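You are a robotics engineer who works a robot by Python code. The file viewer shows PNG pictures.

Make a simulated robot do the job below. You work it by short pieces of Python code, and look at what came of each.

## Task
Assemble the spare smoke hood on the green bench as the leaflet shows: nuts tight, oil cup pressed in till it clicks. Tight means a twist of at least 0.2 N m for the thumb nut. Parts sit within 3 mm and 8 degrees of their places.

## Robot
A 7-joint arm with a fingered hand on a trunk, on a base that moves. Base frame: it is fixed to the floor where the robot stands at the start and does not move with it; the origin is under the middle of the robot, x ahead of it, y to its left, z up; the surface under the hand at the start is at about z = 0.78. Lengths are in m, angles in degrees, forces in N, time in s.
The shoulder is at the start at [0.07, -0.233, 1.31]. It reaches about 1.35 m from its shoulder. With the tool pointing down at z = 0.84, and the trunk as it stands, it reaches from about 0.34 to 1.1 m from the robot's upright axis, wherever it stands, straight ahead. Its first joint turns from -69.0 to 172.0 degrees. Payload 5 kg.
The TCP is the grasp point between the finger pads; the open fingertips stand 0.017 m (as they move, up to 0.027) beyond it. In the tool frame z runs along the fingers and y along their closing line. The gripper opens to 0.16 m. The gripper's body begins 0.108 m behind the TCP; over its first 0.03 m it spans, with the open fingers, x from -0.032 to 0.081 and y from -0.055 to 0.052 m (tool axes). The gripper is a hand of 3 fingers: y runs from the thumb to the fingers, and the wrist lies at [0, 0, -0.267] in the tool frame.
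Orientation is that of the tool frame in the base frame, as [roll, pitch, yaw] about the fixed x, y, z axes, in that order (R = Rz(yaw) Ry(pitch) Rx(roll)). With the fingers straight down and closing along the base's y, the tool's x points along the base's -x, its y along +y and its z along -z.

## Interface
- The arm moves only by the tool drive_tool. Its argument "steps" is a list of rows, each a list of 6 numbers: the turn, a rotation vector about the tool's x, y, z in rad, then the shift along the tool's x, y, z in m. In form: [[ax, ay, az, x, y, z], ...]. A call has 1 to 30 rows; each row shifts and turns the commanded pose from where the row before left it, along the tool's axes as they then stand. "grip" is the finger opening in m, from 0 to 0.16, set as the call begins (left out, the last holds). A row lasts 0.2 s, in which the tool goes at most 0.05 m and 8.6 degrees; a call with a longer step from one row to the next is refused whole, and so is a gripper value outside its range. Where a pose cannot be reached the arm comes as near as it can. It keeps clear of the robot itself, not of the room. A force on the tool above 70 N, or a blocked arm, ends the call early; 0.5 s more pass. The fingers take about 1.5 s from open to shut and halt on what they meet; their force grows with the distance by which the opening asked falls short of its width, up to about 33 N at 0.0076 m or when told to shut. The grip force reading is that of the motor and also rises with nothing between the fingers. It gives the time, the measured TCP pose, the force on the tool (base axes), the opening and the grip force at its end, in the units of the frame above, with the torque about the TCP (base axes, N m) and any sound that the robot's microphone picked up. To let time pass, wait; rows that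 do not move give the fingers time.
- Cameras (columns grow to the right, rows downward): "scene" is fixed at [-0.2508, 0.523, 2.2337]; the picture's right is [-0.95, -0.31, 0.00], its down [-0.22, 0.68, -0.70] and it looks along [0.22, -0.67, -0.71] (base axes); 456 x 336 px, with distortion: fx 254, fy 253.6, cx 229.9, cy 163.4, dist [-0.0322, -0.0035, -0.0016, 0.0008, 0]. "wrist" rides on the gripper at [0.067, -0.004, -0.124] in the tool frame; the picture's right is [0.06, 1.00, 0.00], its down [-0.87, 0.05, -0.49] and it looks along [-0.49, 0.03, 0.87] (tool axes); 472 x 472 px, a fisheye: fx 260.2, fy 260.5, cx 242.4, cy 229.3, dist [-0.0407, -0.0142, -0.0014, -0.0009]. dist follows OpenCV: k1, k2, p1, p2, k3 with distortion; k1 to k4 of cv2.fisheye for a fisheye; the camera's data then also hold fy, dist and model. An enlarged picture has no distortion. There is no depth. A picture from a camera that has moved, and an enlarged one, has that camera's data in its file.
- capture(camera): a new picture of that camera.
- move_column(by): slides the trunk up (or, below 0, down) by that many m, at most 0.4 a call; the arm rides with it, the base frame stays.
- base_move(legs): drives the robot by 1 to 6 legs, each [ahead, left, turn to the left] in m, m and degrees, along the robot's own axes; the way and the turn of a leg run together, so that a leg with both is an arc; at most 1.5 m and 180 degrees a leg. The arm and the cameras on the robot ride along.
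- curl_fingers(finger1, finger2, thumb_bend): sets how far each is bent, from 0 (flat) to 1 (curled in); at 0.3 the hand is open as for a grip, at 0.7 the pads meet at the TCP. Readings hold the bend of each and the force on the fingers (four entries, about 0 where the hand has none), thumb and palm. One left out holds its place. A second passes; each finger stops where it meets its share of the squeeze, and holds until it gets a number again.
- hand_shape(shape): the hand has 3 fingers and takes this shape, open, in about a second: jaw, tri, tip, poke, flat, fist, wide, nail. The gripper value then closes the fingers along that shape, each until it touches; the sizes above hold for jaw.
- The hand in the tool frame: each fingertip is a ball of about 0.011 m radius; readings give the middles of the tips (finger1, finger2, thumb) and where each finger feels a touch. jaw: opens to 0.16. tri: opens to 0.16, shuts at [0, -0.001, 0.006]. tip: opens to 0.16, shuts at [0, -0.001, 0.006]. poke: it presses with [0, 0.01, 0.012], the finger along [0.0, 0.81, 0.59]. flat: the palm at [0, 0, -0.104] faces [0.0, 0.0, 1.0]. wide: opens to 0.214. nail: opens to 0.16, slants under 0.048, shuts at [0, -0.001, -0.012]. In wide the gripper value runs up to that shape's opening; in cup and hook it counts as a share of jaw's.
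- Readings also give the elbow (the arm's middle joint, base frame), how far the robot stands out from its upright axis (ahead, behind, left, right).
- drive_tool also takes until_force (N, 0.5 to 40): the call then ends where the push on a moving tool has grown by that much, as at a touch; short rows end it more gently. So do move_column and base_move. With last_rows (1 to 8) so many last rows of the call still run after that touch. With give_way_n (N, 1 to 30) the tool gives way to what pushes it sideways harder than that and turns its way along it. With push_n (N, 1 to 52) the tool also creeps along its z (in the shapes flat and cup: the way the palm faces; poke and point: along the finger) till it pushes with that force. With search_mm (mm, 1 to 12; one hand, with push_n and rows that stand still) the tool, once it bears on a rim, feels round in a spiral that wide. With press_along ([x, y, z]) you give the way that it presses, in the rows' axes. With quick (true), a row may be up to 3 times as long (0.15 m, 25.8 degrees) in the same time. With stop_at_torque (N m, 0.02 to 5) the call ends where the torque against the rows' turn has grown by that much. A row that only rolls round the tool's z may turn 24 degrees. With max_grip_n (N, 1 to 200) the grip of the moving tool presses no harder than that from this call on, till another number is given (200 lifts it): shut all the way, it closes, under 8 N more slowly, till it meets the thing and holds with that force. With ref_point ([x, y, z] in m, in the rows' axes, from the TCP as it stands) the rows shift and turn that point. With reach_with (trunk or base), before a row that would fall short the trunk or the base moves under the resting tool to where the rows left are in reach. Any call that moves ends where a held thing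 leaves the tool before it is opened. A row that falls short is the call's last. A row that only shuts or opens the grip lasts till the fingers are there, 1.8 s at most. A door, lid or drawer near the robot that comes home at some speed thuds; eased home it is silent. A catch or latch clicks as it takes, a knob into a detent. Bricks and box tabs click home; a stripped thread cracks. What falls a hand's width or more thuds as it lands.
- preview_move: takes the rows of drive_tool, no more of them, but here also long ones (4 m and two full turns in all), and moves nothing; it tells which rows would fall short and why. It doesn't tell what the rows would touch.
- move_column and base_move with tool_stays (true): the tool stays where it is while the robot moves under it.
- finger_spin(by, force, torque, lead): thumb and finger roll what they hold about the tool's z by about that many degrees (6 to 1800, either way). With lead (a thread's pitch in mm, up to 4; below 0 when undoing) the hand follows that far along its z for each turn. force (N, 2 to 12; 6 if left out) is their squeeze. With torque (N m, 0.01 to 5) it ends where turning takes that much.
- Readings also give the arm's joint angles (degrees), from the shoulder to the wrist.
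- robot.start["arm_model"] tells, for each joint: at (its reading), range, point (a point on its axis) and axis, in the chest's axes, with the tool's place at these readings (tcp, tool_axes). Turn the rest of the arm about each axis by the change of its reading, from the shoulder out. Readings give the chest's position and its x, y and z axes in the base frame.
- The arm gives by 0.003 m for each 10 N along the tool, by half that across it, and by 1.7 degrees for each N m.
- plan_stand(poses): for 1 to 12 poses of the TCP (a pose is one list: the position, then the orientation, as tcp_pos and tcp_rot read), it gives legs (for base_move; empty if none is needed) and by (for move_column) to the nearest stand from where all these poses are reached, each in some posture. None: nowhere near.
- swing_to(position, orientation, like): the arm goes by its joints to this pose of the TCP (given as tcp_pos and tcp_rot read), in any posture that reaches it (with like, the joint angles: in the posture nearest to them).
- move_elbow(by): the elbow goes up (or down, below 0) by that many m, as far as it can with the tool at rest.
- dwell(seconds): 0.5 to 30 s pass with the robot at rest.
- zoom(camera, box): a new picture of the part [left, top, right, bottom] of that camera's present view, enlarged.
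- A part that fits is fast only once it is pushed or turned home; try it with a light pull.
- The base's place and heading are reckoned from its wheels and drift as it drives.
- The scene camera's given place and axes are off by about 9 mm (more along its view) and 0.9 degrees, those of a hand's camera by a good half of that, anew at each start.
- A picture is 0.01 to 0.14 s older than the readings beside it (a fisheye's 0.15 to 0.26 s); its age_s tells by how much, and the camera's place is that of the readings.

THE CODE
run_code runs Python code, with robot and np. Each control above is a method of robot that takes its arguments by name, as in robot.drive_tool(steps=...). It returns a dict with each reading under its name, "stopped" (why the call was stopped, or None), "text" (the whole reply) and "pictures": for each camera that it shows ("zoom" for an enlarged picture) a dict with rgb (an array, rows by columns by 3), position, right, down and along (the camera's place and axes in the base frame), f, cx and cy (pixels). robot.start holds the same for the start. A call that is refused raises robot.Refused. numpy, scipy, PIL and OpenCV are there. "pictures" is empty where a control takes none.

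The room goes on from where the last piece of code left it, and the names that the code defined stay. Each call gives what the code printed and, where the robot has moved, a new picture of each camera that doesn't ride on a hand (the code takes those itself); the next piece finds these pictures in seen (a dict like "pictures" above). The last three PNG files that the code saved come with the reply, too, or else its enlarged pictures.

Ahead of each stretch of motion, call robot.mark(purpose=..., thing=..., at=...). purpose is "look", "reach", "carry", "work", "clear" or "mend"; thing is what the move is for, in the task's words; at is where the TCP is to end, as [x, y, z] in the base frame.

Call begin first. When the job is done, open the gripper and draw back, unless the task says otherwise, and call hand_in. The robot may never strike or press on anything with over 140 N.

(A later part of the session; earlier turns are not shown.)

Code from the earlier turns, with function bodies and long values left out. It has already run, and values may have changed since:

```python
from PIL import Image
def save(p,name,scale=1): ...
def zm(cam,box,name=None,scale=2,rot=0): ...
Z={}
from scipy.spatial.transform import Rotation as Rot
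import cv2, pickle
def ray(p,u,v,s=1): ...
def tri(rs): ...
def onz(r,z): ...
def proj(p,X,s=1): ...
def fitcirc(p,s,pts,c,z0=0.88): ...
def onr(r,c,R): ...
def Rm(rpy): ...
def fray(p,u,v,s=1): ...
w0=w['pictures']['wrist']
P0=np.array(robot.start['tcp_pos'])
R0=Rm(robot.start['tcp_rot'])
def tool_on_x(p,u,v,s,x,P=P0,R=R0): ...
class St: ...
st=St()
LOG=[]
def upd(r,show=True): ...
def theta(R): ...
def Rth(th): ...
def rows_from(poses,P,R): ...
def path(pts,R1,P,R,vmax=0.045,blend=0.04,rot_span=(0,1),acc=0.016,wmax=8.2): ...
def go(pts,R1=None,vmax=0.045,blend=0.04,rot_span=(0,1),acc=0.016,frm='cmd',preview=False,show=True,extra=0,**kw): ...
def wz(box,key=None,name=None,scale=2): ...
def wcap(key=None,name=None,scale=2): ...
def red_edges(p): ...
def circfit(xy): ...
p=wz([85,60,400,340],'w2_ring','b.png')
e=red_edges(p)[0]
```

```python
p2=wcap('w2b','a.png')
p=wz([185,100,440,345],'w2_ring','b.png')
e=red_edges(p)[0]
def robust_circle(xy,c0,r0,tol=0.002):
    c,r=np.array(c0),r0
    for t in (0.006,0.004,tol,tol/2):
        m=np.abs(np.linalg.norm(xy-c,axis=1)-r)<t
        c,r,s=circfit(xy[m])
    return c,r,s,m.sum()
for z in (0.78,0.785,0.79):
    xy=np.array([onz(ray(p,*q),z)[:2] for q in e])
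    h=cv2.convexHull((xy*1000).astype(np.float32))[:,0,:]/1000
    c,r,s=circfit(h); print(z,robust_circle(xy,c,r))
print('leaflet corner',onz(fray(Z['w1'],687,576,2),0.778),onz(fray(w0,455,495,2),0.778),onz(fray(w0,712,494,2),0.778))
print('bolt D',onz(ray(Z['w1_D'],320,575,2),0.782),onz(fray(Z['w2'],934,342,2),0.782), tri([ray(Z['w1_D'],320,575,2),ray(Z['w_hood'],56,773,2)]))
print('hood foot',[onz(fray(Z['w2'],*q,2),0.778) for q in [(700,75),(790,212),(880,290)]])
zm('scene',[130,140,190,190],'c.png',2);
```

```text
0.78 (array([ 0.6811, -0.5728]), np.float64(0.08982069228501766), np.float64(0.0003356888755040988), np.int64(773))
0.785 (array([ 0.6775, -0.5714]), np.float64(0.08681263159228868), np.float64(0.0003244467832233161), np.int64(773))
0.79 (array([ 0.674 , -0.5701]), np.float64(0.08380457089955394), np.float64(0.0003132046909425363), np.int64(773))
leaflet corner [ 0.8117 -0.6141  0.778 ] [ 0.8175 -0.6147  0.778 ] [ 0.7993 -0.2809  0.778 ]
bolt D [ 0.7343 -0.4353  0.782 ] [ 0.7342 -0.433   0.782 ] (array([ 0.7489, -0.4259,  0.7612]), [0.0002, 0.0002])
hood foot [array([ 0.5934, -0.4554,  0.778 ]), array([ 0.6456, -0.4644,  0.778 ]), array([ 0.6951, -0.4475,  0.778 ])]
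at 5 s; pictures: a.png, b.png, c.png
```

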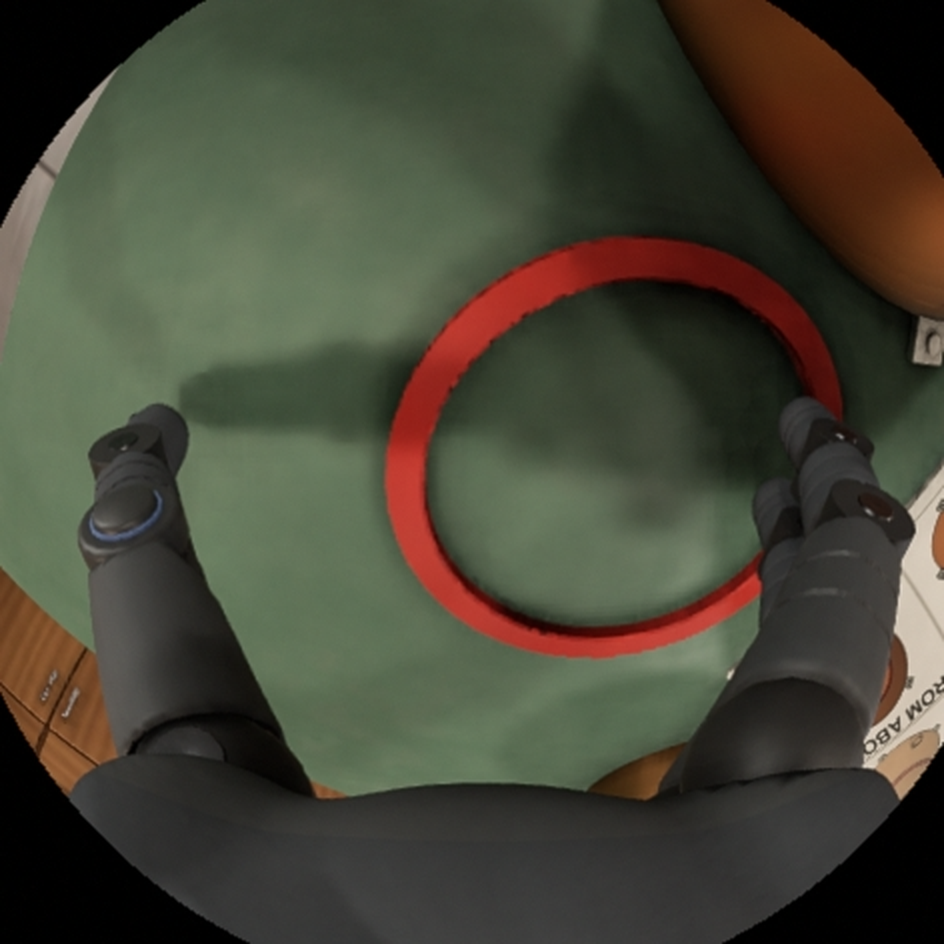

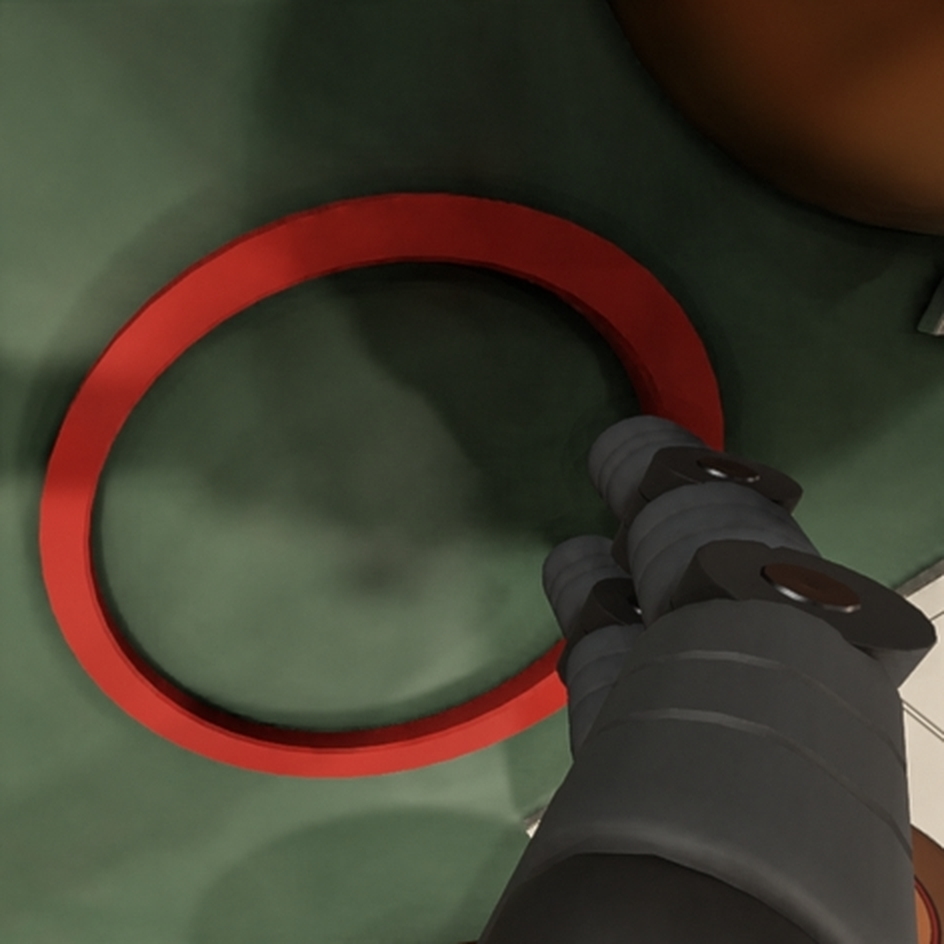

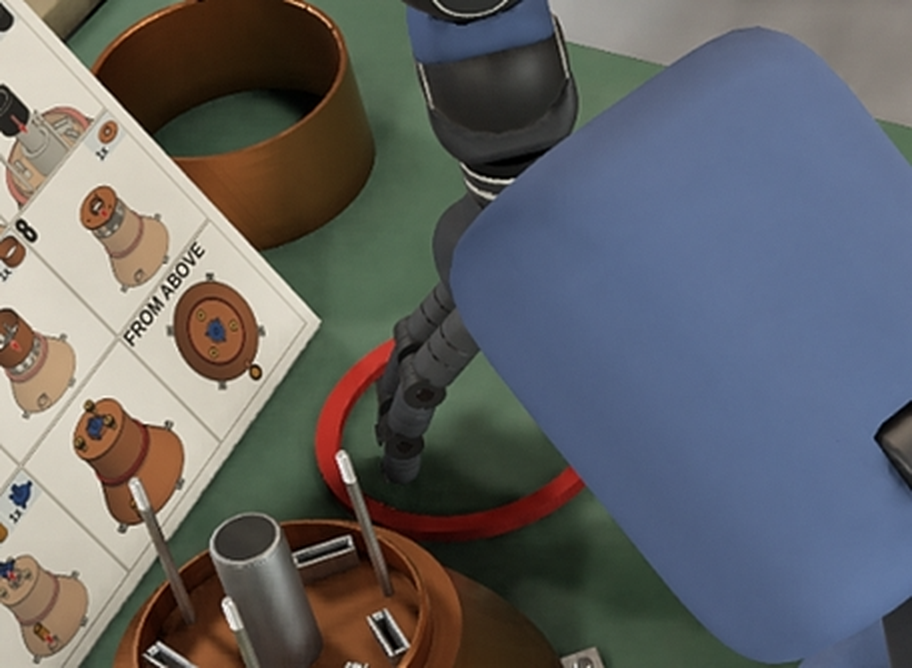

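```python
robot.mark(purpose='reach',thing='red ring',at=[0.679,-0.572,0.79])
go([[0.635,-0.582,0.818],[0.672,-0.574,0.818],[0.680,-0.572,0.803]],36.5)
p=wcap('w3','a.png'); print('cam in tool',st.R.T@(p['position']-st.P),st.R.T@p['right'],st.R.T@p['along'])
p=wz([75,60,410,350],'w3_ring','b.png')
e=red_edges(p)[0]
for z in (0.78,0.783,0.786):
    xy=np.array([onz(ray(p,*q),z)[:2] for q in e])
    h=cv2.convexHull((xy*1000).astype(np.float32))[:,0,:]/1000
    c,r,s=circfit(h); print(z,robust_circle(xy,c,r))
```

```text
time_s=6.6 | tcp_pos=[0.6786, -0.5729, 0.8034] | tcp_rot=[180.0, -0.1, 126.8] | wrist_force=[-0.9, -0.2, -0.1] | wrist_torque=[0.03, 0.03, 0.02] | grip_width=0.1867 | finger_force=0.1 | stopped=None th=36.8 j [-58.2, 125.9, 20.3, 101.6, -44.9, 9.6, 93.4]
   > joints allow a turn about the tool's z of: [80.0, -280.0]
   err mm [-1.4 -0.9  0.4] deg [0.08 0.06 0.3 ]
cam in tool [ 0.0679 -0.0055 -0.1268] [0.0634 0.998  0.0003] [-0.4887  0.0308  0.8718]
0.78 (array([ 0.6963, -0.5709]), np.float64(0.09036134151930675), np.float64(0.0002899820501684881), np.int64(700))
0.783 (array([ 0.695, -0.57 ]), np.float64(0.0885577219281082), np.float64(0.000284193985294867), np.int64(700))
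0.786 (array([ 0.6938, -0.569 ]), np.float64(0.08675410233689962), np.float64(0.0002784059204212457), np.int64(700))
at 7 s; pictures: scene, a.png, b.png
```

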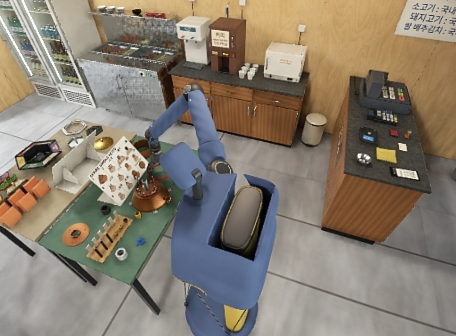

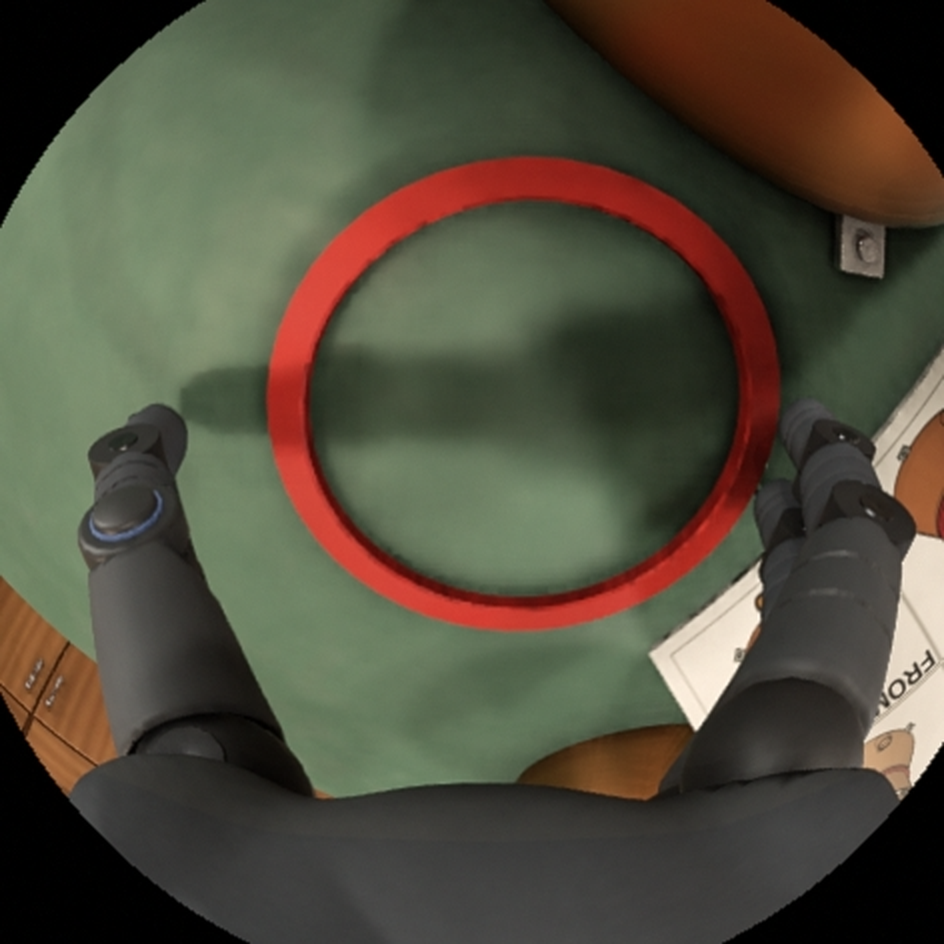

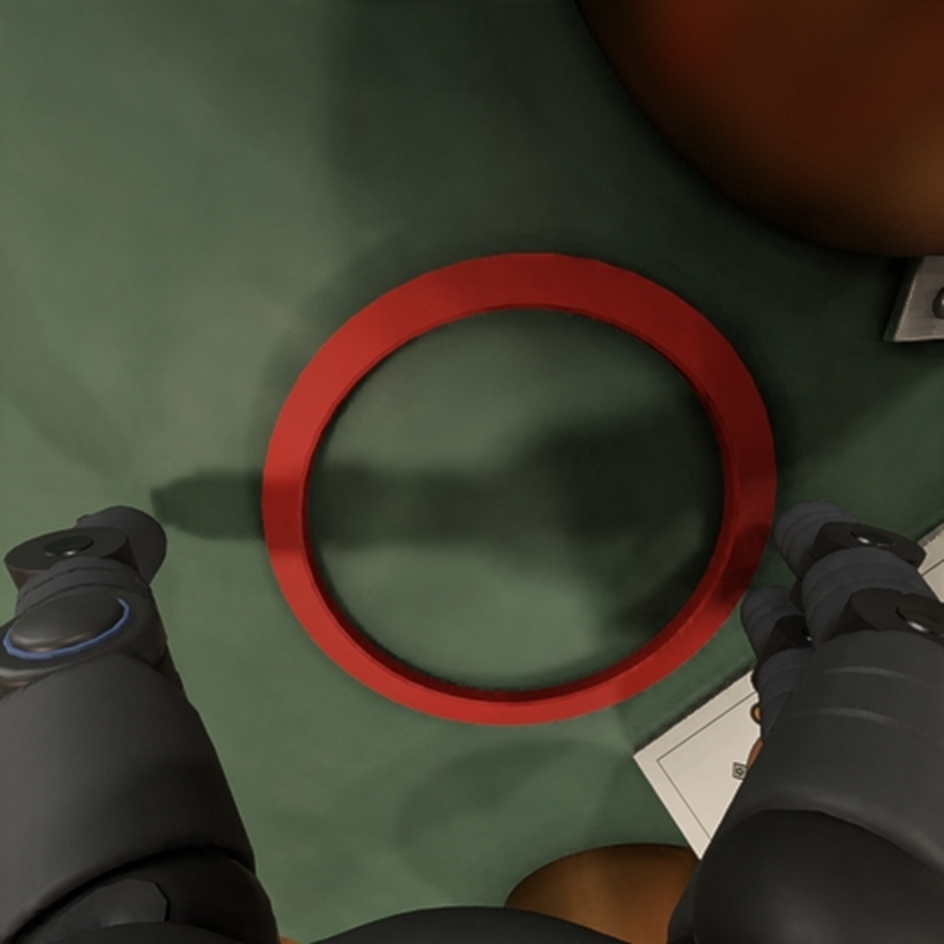

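```python
robot.mark(purpose='reach',thing='red ring',at=[0.695,-0.570,0.79])
go([[0.696,-0.5695,0.802]],49)
p=wcap('w4','a.png'); print('cam in tool',st.R.T@(p['position']-st.P),st.R.T@p['right'],st.R.T@p['along'])
p=wz([75,60,410,350],'w4_ring','b.png')
e=red_edges(p)[0]
for z in (0.78,0.783,0.786):
    xy=np.array([onz(ray(p,*q),z)[:2] for q in e])
    h=cv2.convexHull((xy*1000).astype(np.float32))[:,0,:]/1000
    c,r,s=circfit(h); print(z,robust_circle(xy,c,r))
wz([360,60,440,140],'w4_D','c.png');
```

```text
time_s=7.3 | tcp_pos=[0.6932, -0.5687, 0.8021] | tcp_rot=[-179.7, 0.1, 139.2] | wrist_force=[0.1, -0.3, -0.2] | wrist_torque=[-0.03, 0.01, 0.04] | grip_width=0.1867 | finger_force=0.0 | stopped=None th=49.2 j [-58.7, 128.6, 19.2, 100.1, -43.0, 11.1, 82.3]
   > joints allow a turn about the tool's z of: [90.0, -260.0]
   err mm [-2.8  0.8  0.1] deg [-0.29  0.12  0.2 ]
cam in tool [ 0.0665 -0.0046 -0.1267] [ 0.0631  0.998  -0.0008] [-0.4889  0.0317  0.8718]
0.78 (array([ 0.6996, -0.57  ]), np.float64(0.08966760569235409), np.float64(0.0003352162339898823), np.int64(716))
0.783 (array([ 0.6984, -0.5691]), np.float64(0.08785857531523372), np.float64(0.00032845329719116185), np.int64(716))
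0.786 (array([ 0.6972, -0.5683]), np.float64(0.08604954493812667), np.float64(0.0003216903603924425), np.int64(716))
at 7 s; pictures: scene, a.png, b.png, c.png
```

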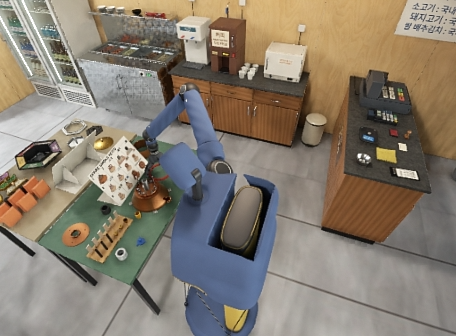

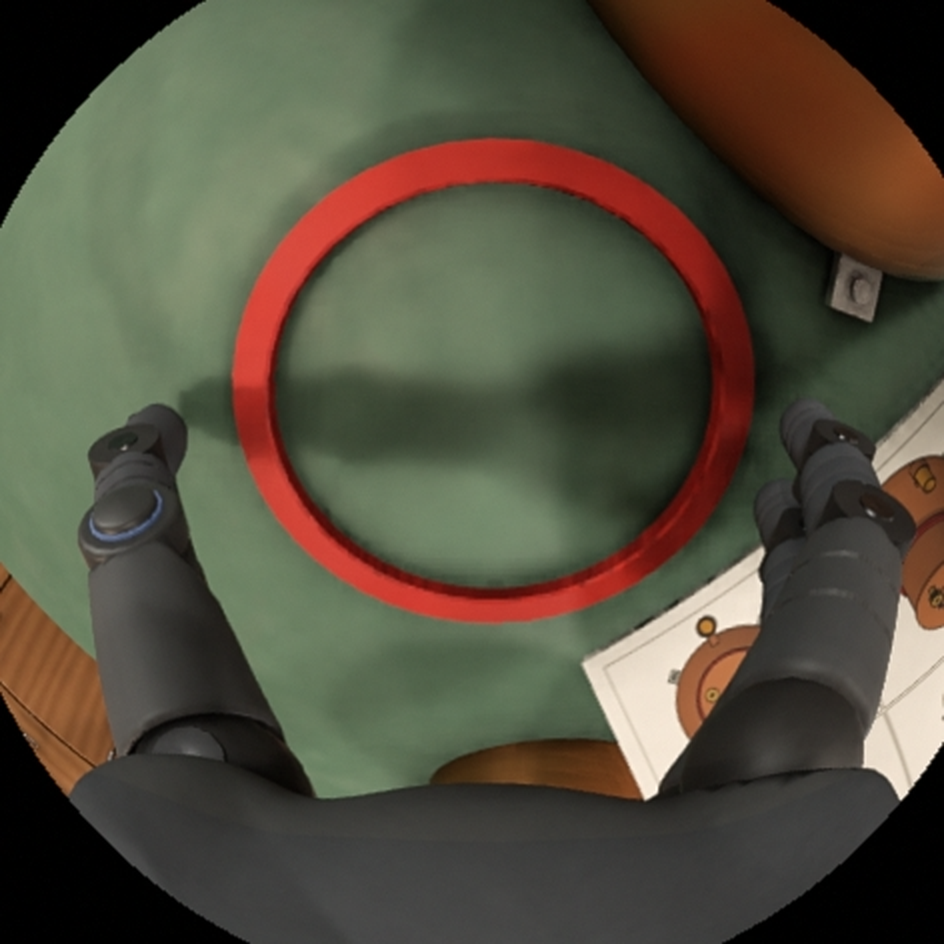

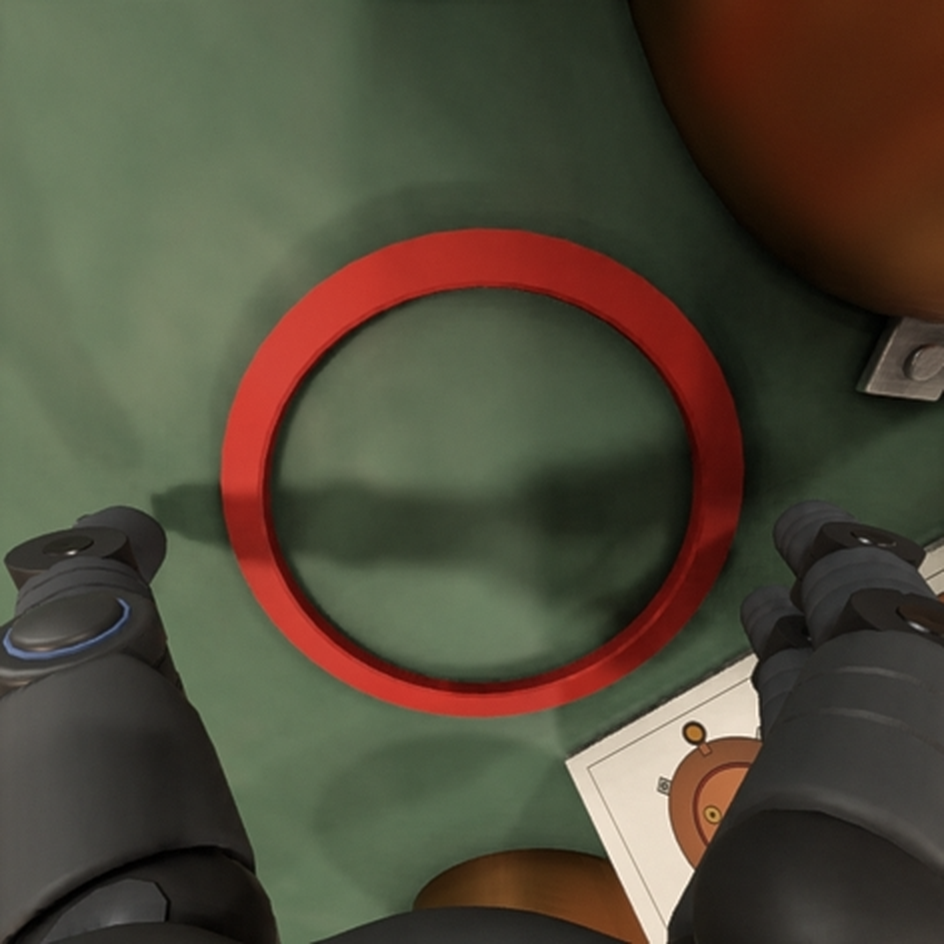

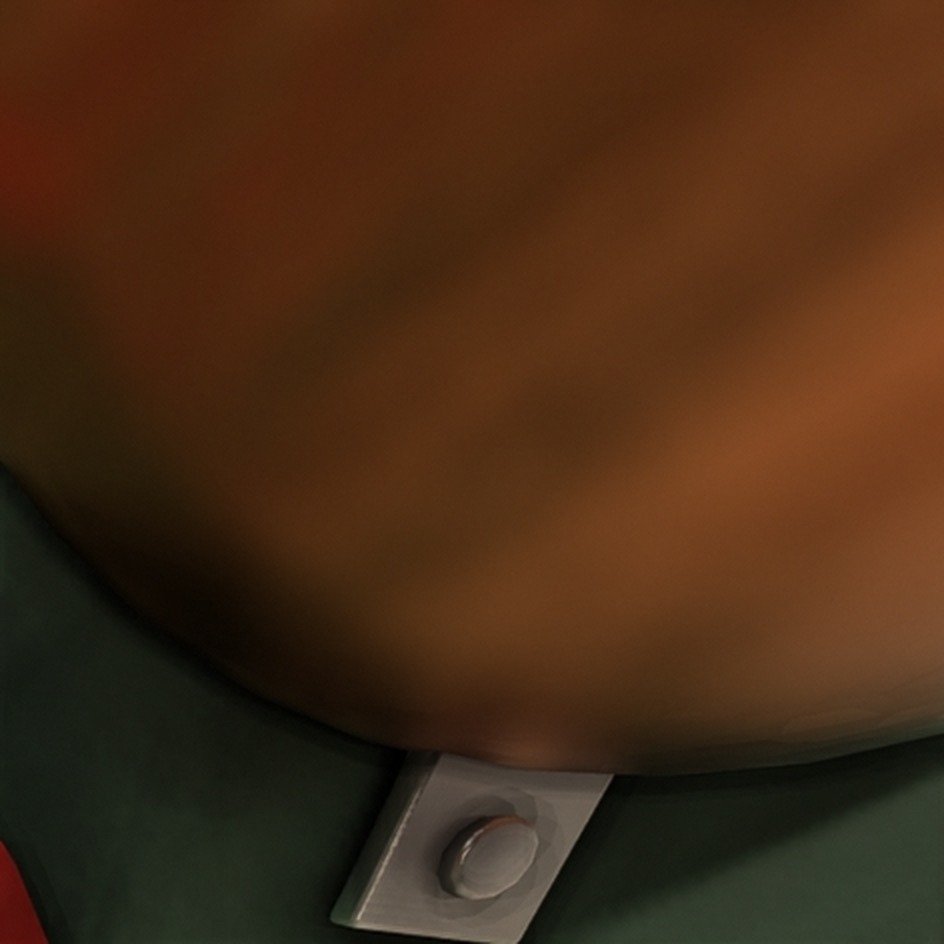

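```python
from PIL import ImageDraw
def sphere_outline(p,C,r,n=40):
    d=C-p['position']; L=np.linalg.norm(d); d/=L
    a=np.cross(d,[0.3,0.5,0.8]); a/=np.linalg.norm(a); b=np.cross(d,a)
    t=np.linspace(0,2*np.pi,n); rr=r*np.sqrt(1-(r/L)**2)
    return C-d*r*r/L+rr*(np.outer(np.cos(t),a)+np.outer(np.sin(t),b))
def circ3(c,r,z=None,n=72):
    t=np.linspace(0,2*np.pi,n); z=c[2] if z is None else z
    return np.c_[c[0]+r*np.cos(t),c[1]+r*np.sin(t),np.full(n,z)]
def overlay(p,curves,name,s=2,gamma=1.0,cols=None):
    a=(255*(p['rgb']/255.)**gamma).astype(np.uint8)
    im=Image.fromarray(a); im=im.resize((int(im.width*s),int(im.height*s)),Image.LANCZOS); d=ImageDraw.Draw(im)
    for i,c in enumerate(curves):
        uv=proj(p,c,s); col=(cols[i] if cols else (0,255,255))
        if len(uv)==1:
            u,v=uv[0]; d.line([u-6,v,u+6,v],fill=col); d.line([u,v-6,u,v+6],fill=col)
        else: d.line([tuple(q) for q in uv],fill=col,width=1)
    im.save(name)
tips=[st.P+st.R@np.array(t) for t in st.r['fingertips']]; print(st.r['fingertips'])
p=wz([40,180,120,260],'w4_th'); overlay(p,[sphere_outline(p,t,0.011) for t in tips],'a.png',gamma=0.6)
p=wz([365,190,445,270],'w4_f'); overlay(p,[sphere_outline(p,t,0.011) for t in tips],'b.png',gamma=0.6)
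```

```text
[[0.0155, 0.1046, -0.0026], [-0.0155, 0.1049, -0.0025], [0.0001, -0.1062, -0.004]]
at 7 s; pictures: a.png, b.png
```

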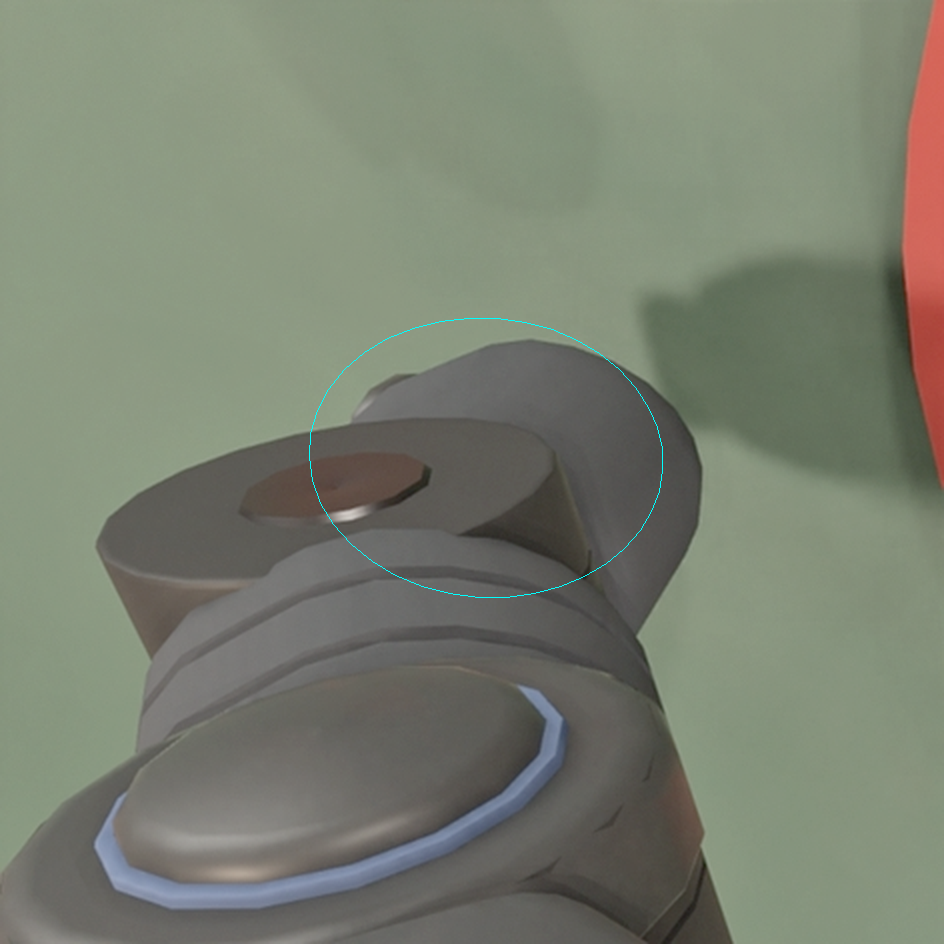

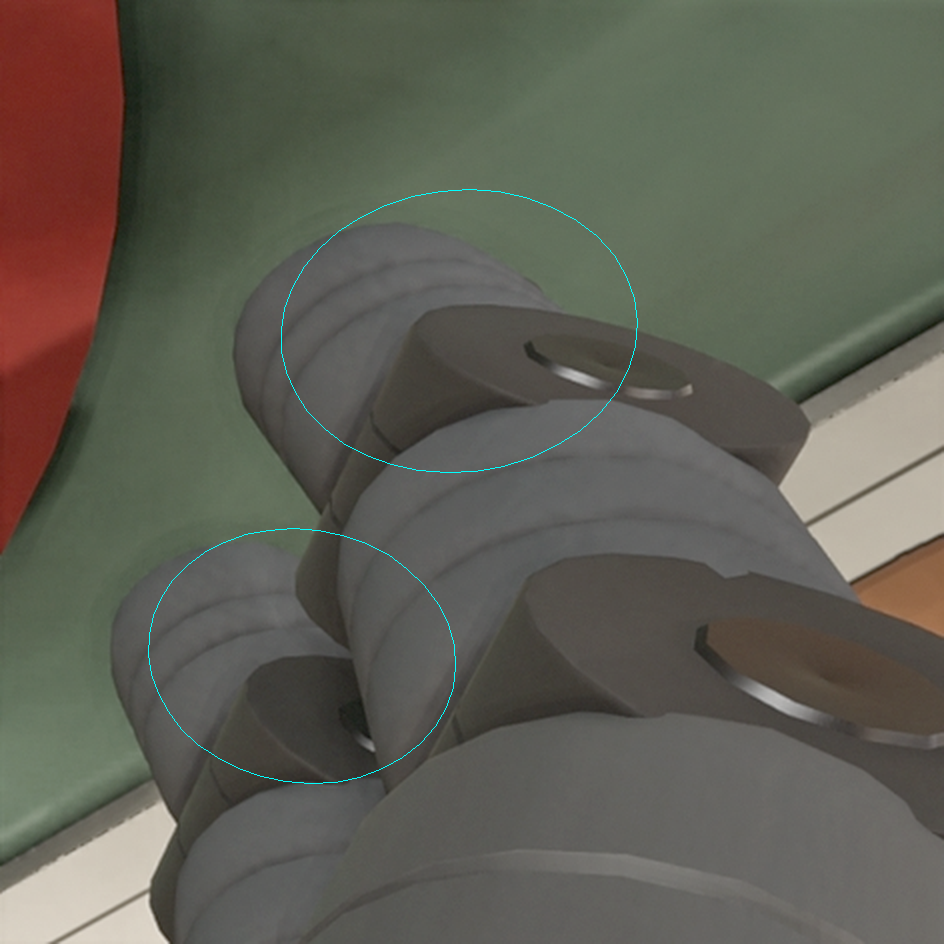

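```python
robot.mark(purpose='reach',thing='red ring',at=[0.696,-0.567,0.789])
def line(p1,step,R1=None,frm='cmd',extra=0,show=True,tail=None,**kw):
    P,R=(st.cP,st.cR) if frm=='cmd' else (st.P,st.R)
    pts=[P]+list(np.atleast_2d(np.array(p1,float))); steps=np.broadcast_to(step,len(pts)-1)
    poses=[]
    for a,b,s in zip(pts[:-1],pts[1:],steps):
        n=max(1,int(np.ceil(np.linalg.norm(b-a)/s-1e-6)))
        poses+=[a+(b-a)*(i+1)/n for i in range(n)]
    if R1 is None: R1=R
    if np.isscalar(R1): R1=Rth(R1)
    rv=Rot.from_matrix(R.T@R1).as_rotvec()
    poses=[(p,R@Rot.from_rotvec(rv*(i+1)/len(poses)).as_matrix()) for i,p in enumerate(poses)]
    rows=rows_from(poses,P,R)+[[0]*6]*extra+(tail or [])
    r=upd(robot.drive_tool(steps=rows,**kw),show)
    if r['stopped'] or 'push_n' in kw or 'give_way_n' in kw or tail: st.cP=st.P.copy(); st.cR=poses[-1][1]
    else:
        st.cP,st.cR=poses[-1]
        if show: print('   err mm',np.round((st.P-st.cP)*1000,2),'deg',np.round(np.degrees(Rot.from_matrix(st.R@st.cR.T).as_rotvec()),2))
    return r
r=line([[0.698,-0.568,0.796],[0.698,-0.568,0.783]],[0.005,0.002],until_force=2.5)
print(r['finger forces'],r['fingertips'])
wcap('w5','a.png');
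```

```text
time_s=9.8 | tcp_pos=[0.6971, -0.5681, 0.788] | tcp_rot=[-179.9, 0.0, 139.0] | wrist_force=[0.0, -0.4, 1.3] | wrist_torque=[0.04, 0.0, -0.01] | grip_width=0.1868 | finger_force=0.0 | stopped=stopped in row 9: the force on the tool changed by as much as was asked; the commanded pose now lies on the row's line, as far along as the tool got th=49.0 j [-60.7, 129.0, 19.7, 99.1, -41.8, 10.7, 82.6]
   > touch: [[0.0145, 0.1051, 0.0079], -, -]
   > joints allow a turn about the tool's z of: [90.0, -260.0]
   > stopped in row 9: the force on the tool changed by as much as was asked; the commanded pose now lies on the row's line, as far along as the tool got
[0.3, 0.3, 0.0, 0.1, 0.3, 0.1] [[0.0155, 0.1046, -0.0026], [-0.0155, 0.1049, -0.0025], [0.0001, -0.1062, -0.004]]
at 10 s; pictures: scene, a.png
```

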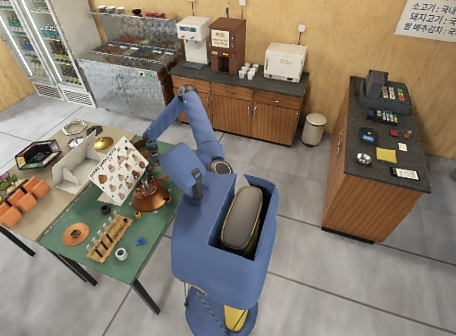

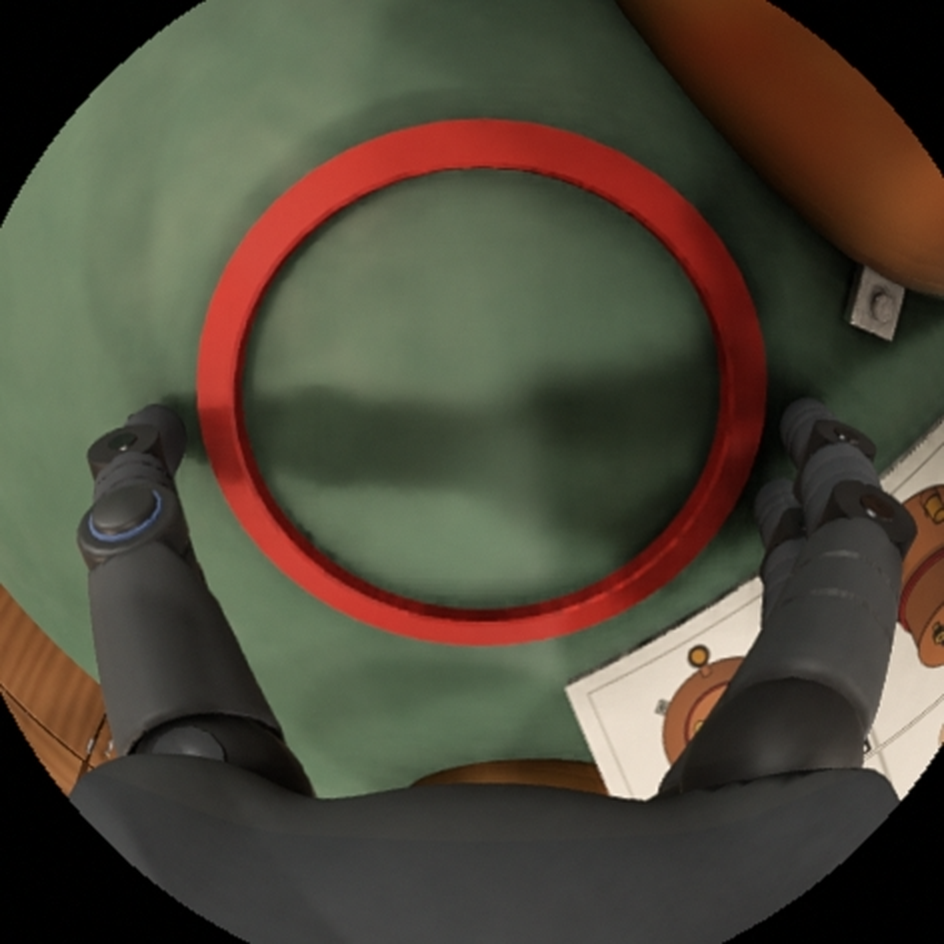

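```python
r=line([st.cP+[0,0,0.0035]],0.004,grip=0.15,max_grip_n=10,extra=4)
print(r['finger forces'],r['fingertips'])
wcap('w6','a.png');
```

```text
time_s=11.2 | tcp_pos=[0.6977, -0.5662, 0.7933] | tcp_rot=[-179.9, 0.0, 139.0] | wrist_force=[-0.1, 0.4, 8.5] | wrist_torque=[-0.05, 0.06, 0.01] | grip_width=0.1649 | finger_force=9.9 | stopped=None th=49.0 j [-60.2, 129.0, 19.7, 99.4, -42.2, 10.9, 82.7]
   > mean force: [0.02, 0.38, 5.87]
   > touch: [[0.0148, 0.0882, 0.0063], [-0.0143, 0.0887, 0.0073], [0.0007, -0.0873, 0.0074]]
   > joints allow a turn about the tool's z of: [90.0, -260.0]
   err mm [0.6 1.9 1.8] deg [-0.08  0.07  0.  ]
[5.1, 4.8, 0.0, 0.0, 10.8, 0.0] [[0.0146, 0.0957, 0.0043], [-0.0158, 0.0949, 0.0039], [0.0005, -0.0958, 0.004]]
at 11 s; pictures: scene, a.png
```

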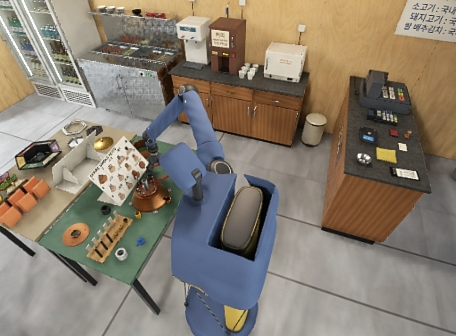

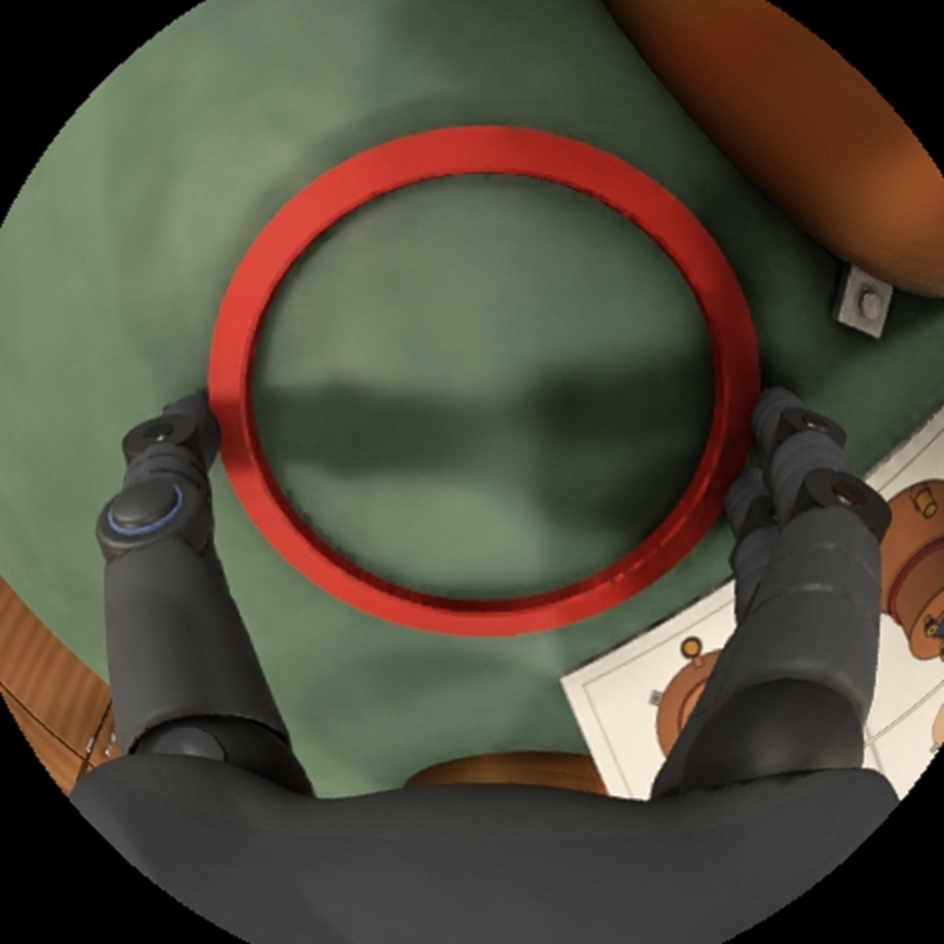

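```python
robot.mark(purpose='carry',thing='red ring',at=[0.636,-0.334,1.03])
r=go([[0.697,-0.568,0.90],[0.685,-0.55,1.03],[0.636,-0.334,1.03]],36.5,blend=[0.05,0.06],acc=0.010,vmax=0.04)
print(r['finger forces'],r['fingertips'])
p=wcap('w7','a.png'); print('cam in tool',st.R.T@(p['position']-st.P),st.R.T@p['right'],st.R.T@p['along'])
wz([150,65,340,255],'w7_hood','b.png');
```

```text
time_s=14.9 | tcp_pos=[0.6373, -0.3365, 1.0293] | tcp_rot=[-180.0, 0.0, 126.4] | wrist_force=[-0.5, 0.2, -0.9] | wrist_torque=[0.0, -0.01, 0.01] | grip_width=0.1649 | finger_force=9.8 | stopped=None th=36.4 j [-41.0, 137.2, 31.6, 123.2, -55.2, 17.5, 121.5]
   > touch: [[0.0153, 0.0864, 0.0049], [-0.0138, 0.0859, 0.0052], [0.0005, -0.0861, 0.0059]]
   > joints allow a turn about the tool's z of: [50.0, -290.0]
   err mm [ 1.3 -2.5 -0.7] deg [-0.   0.  -0.1]
[4.6, 4.5, 0.1, 0.0, 8.8, 0.0] [[0.0146, 0.0957, 0.0043], [-0.0147, 0.0937, 0.0035], [0.0005, -0.0958, 0.004]]
cam in tool [ 0.067  -0.0053 -0.1254] [ 0.0624  0.9981 -0.    ] [-0.4888  0.0306  0.8718]
at 15 s; pictures: scene, a.png, b.png
```

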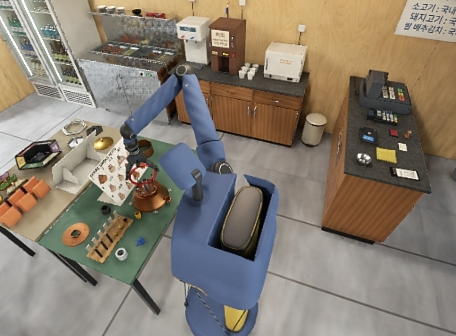

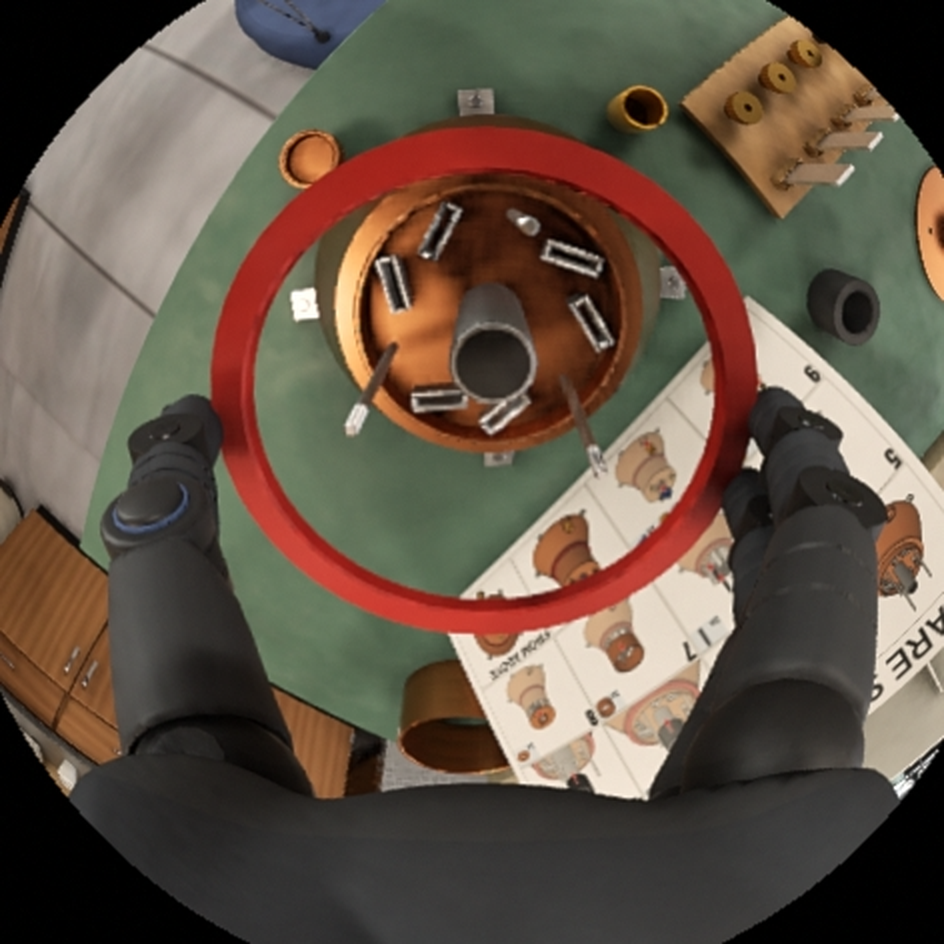

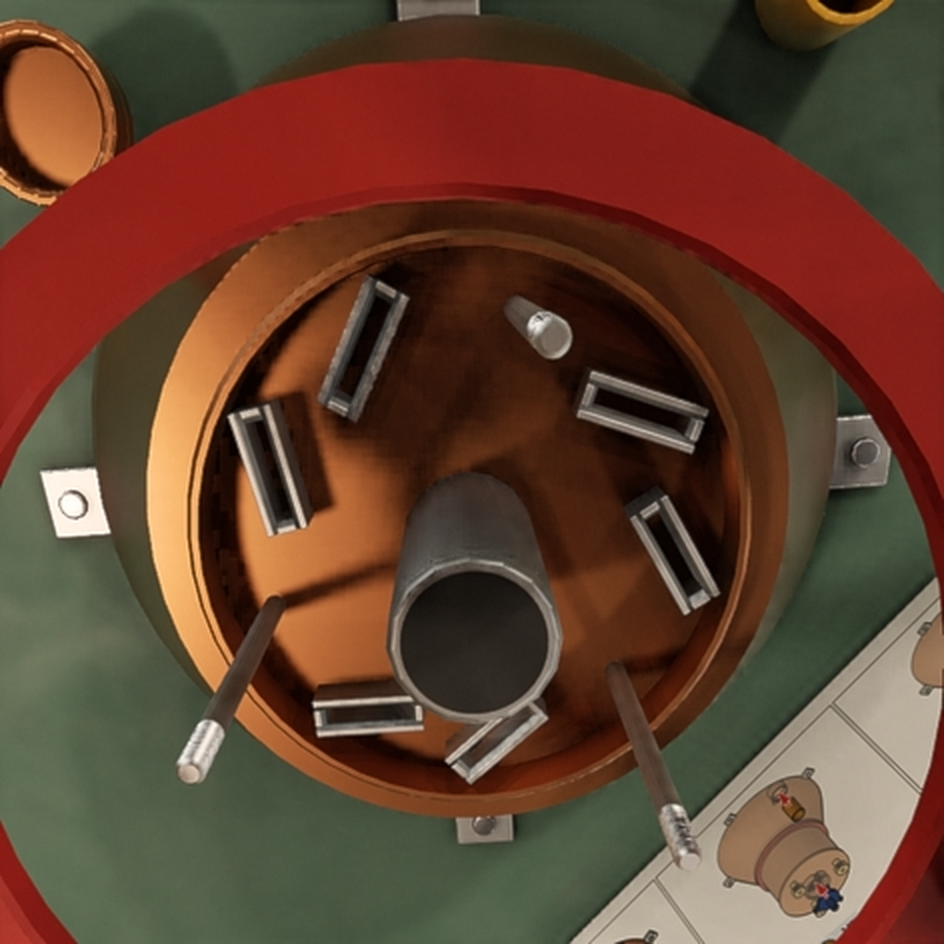

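```python
wz([175,95,255,175],'w7_a','a.png'); wz([240,95,320,175],'w7_b','b.png'); wz([165,160,275,250],'w7_c','c.png')
wz([235,160,315,240],'w7_d'); wz([130,55,210,165],'w7_holder'); wz([200,25,280,105],'w7_B'); wz([295,25,375,105],'w7_cup'); wz([335,0,450,115],'w7_rack'); wz([385,115,465,195],'w7_black'); wz([190,320,280,400],'w7_shell'); wz([95,50,390,330],'w7_ring');
```

```text
at 15 s; pictures: a.png, b.png, c.png
```

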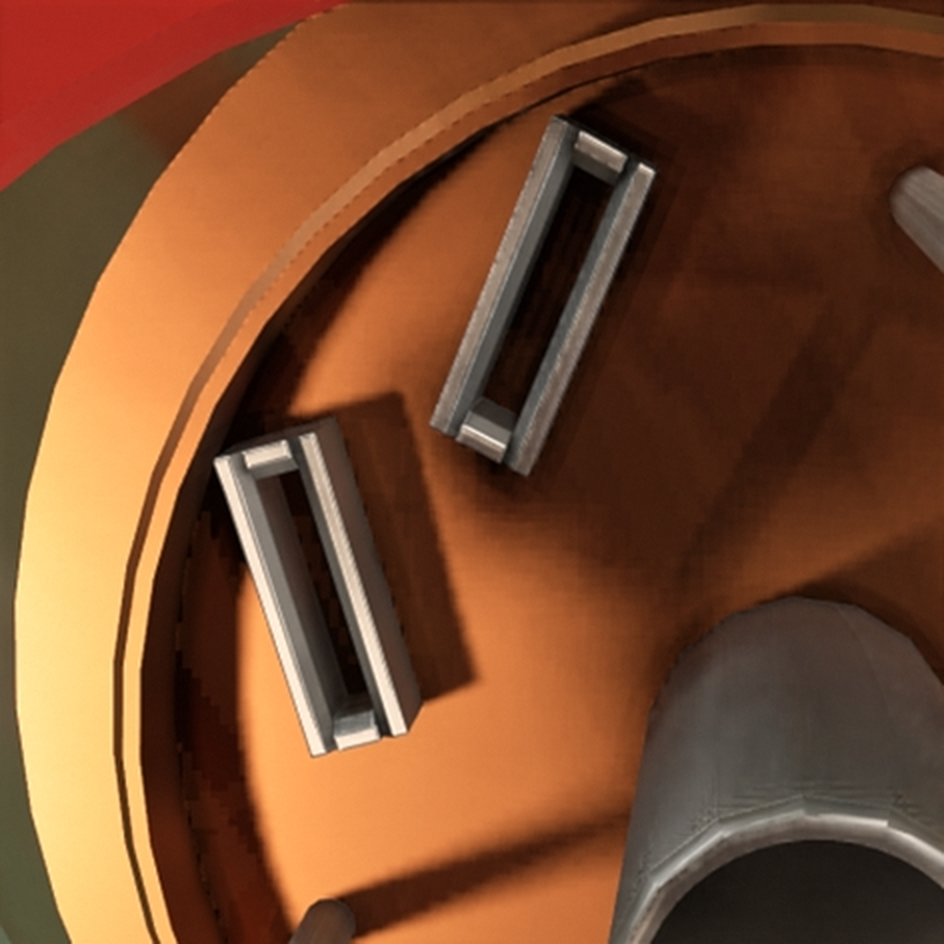

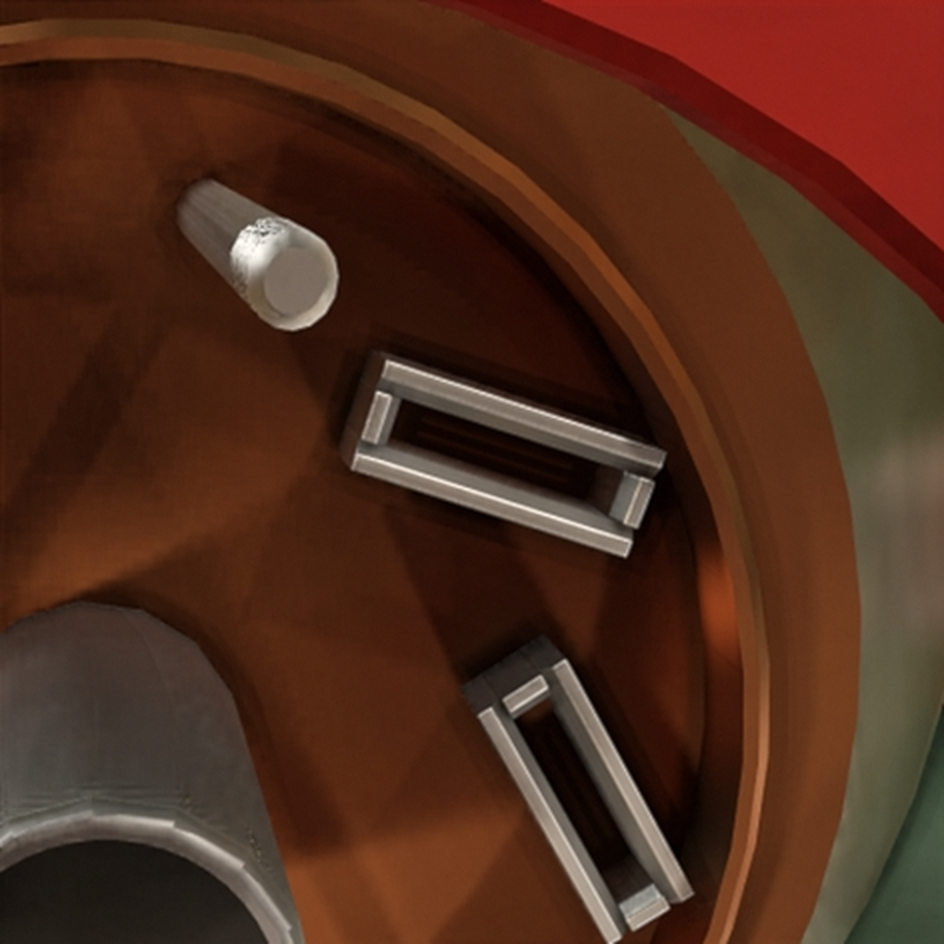

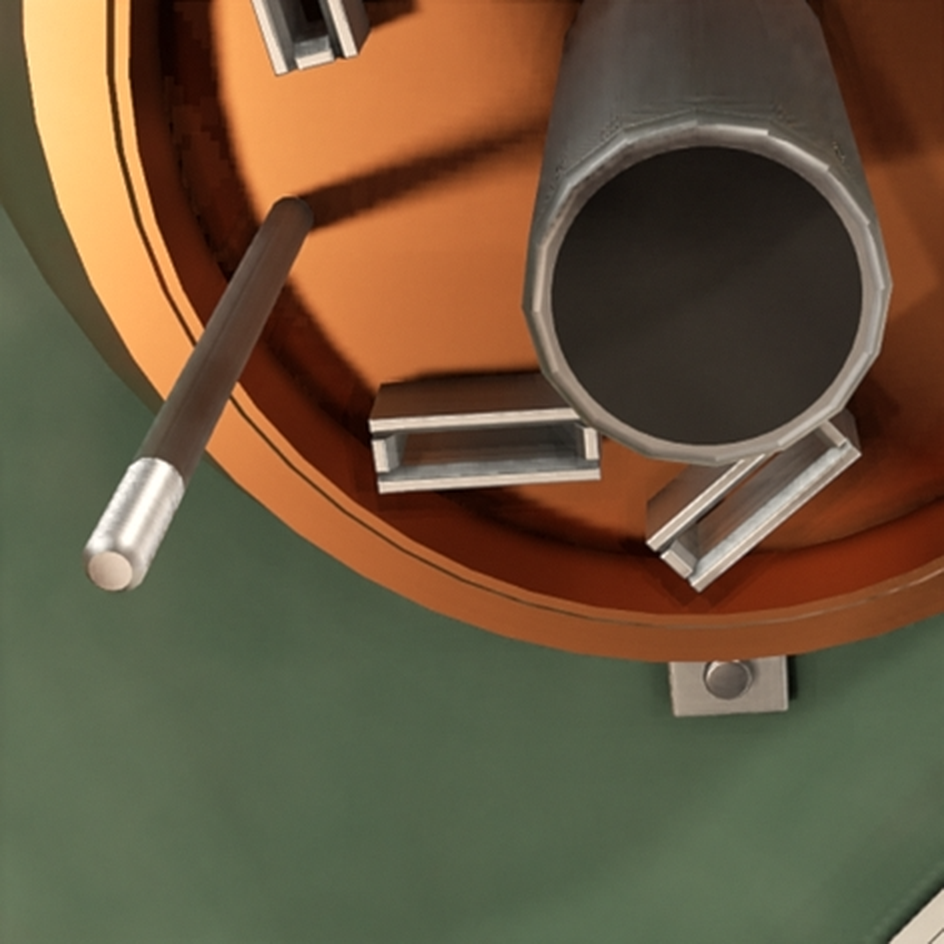

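```python
def mosaic(keys,name,s=1,gamma=1.0):
    ims=[Image.fromarray((255*(Z[k]['rgb']/255.)**gamma).astype(np.uint8)) for k in keys]
    w,h=ims[0].size; w=int(w*s);h=int(h*s)
    M=Image.new('RGB',(w*min(2,len(ims)),h*((len(ims)+1)//2)))
    for i,im in enumerate(ims): M.paste(im.resize((w,h),Image.LANCZOS),(w*(i%2),h*(i//2)))
    M.save(name)
save(Z['w0_b'],'a.png',2); save(Z['w0_c'],'b.png',2); mosaic(['w7_B','w7_holder','w7_cup','w7_d'],'c.png',1)
```

```text
at 15 s; pictures: a.png, b.png, c.png
```

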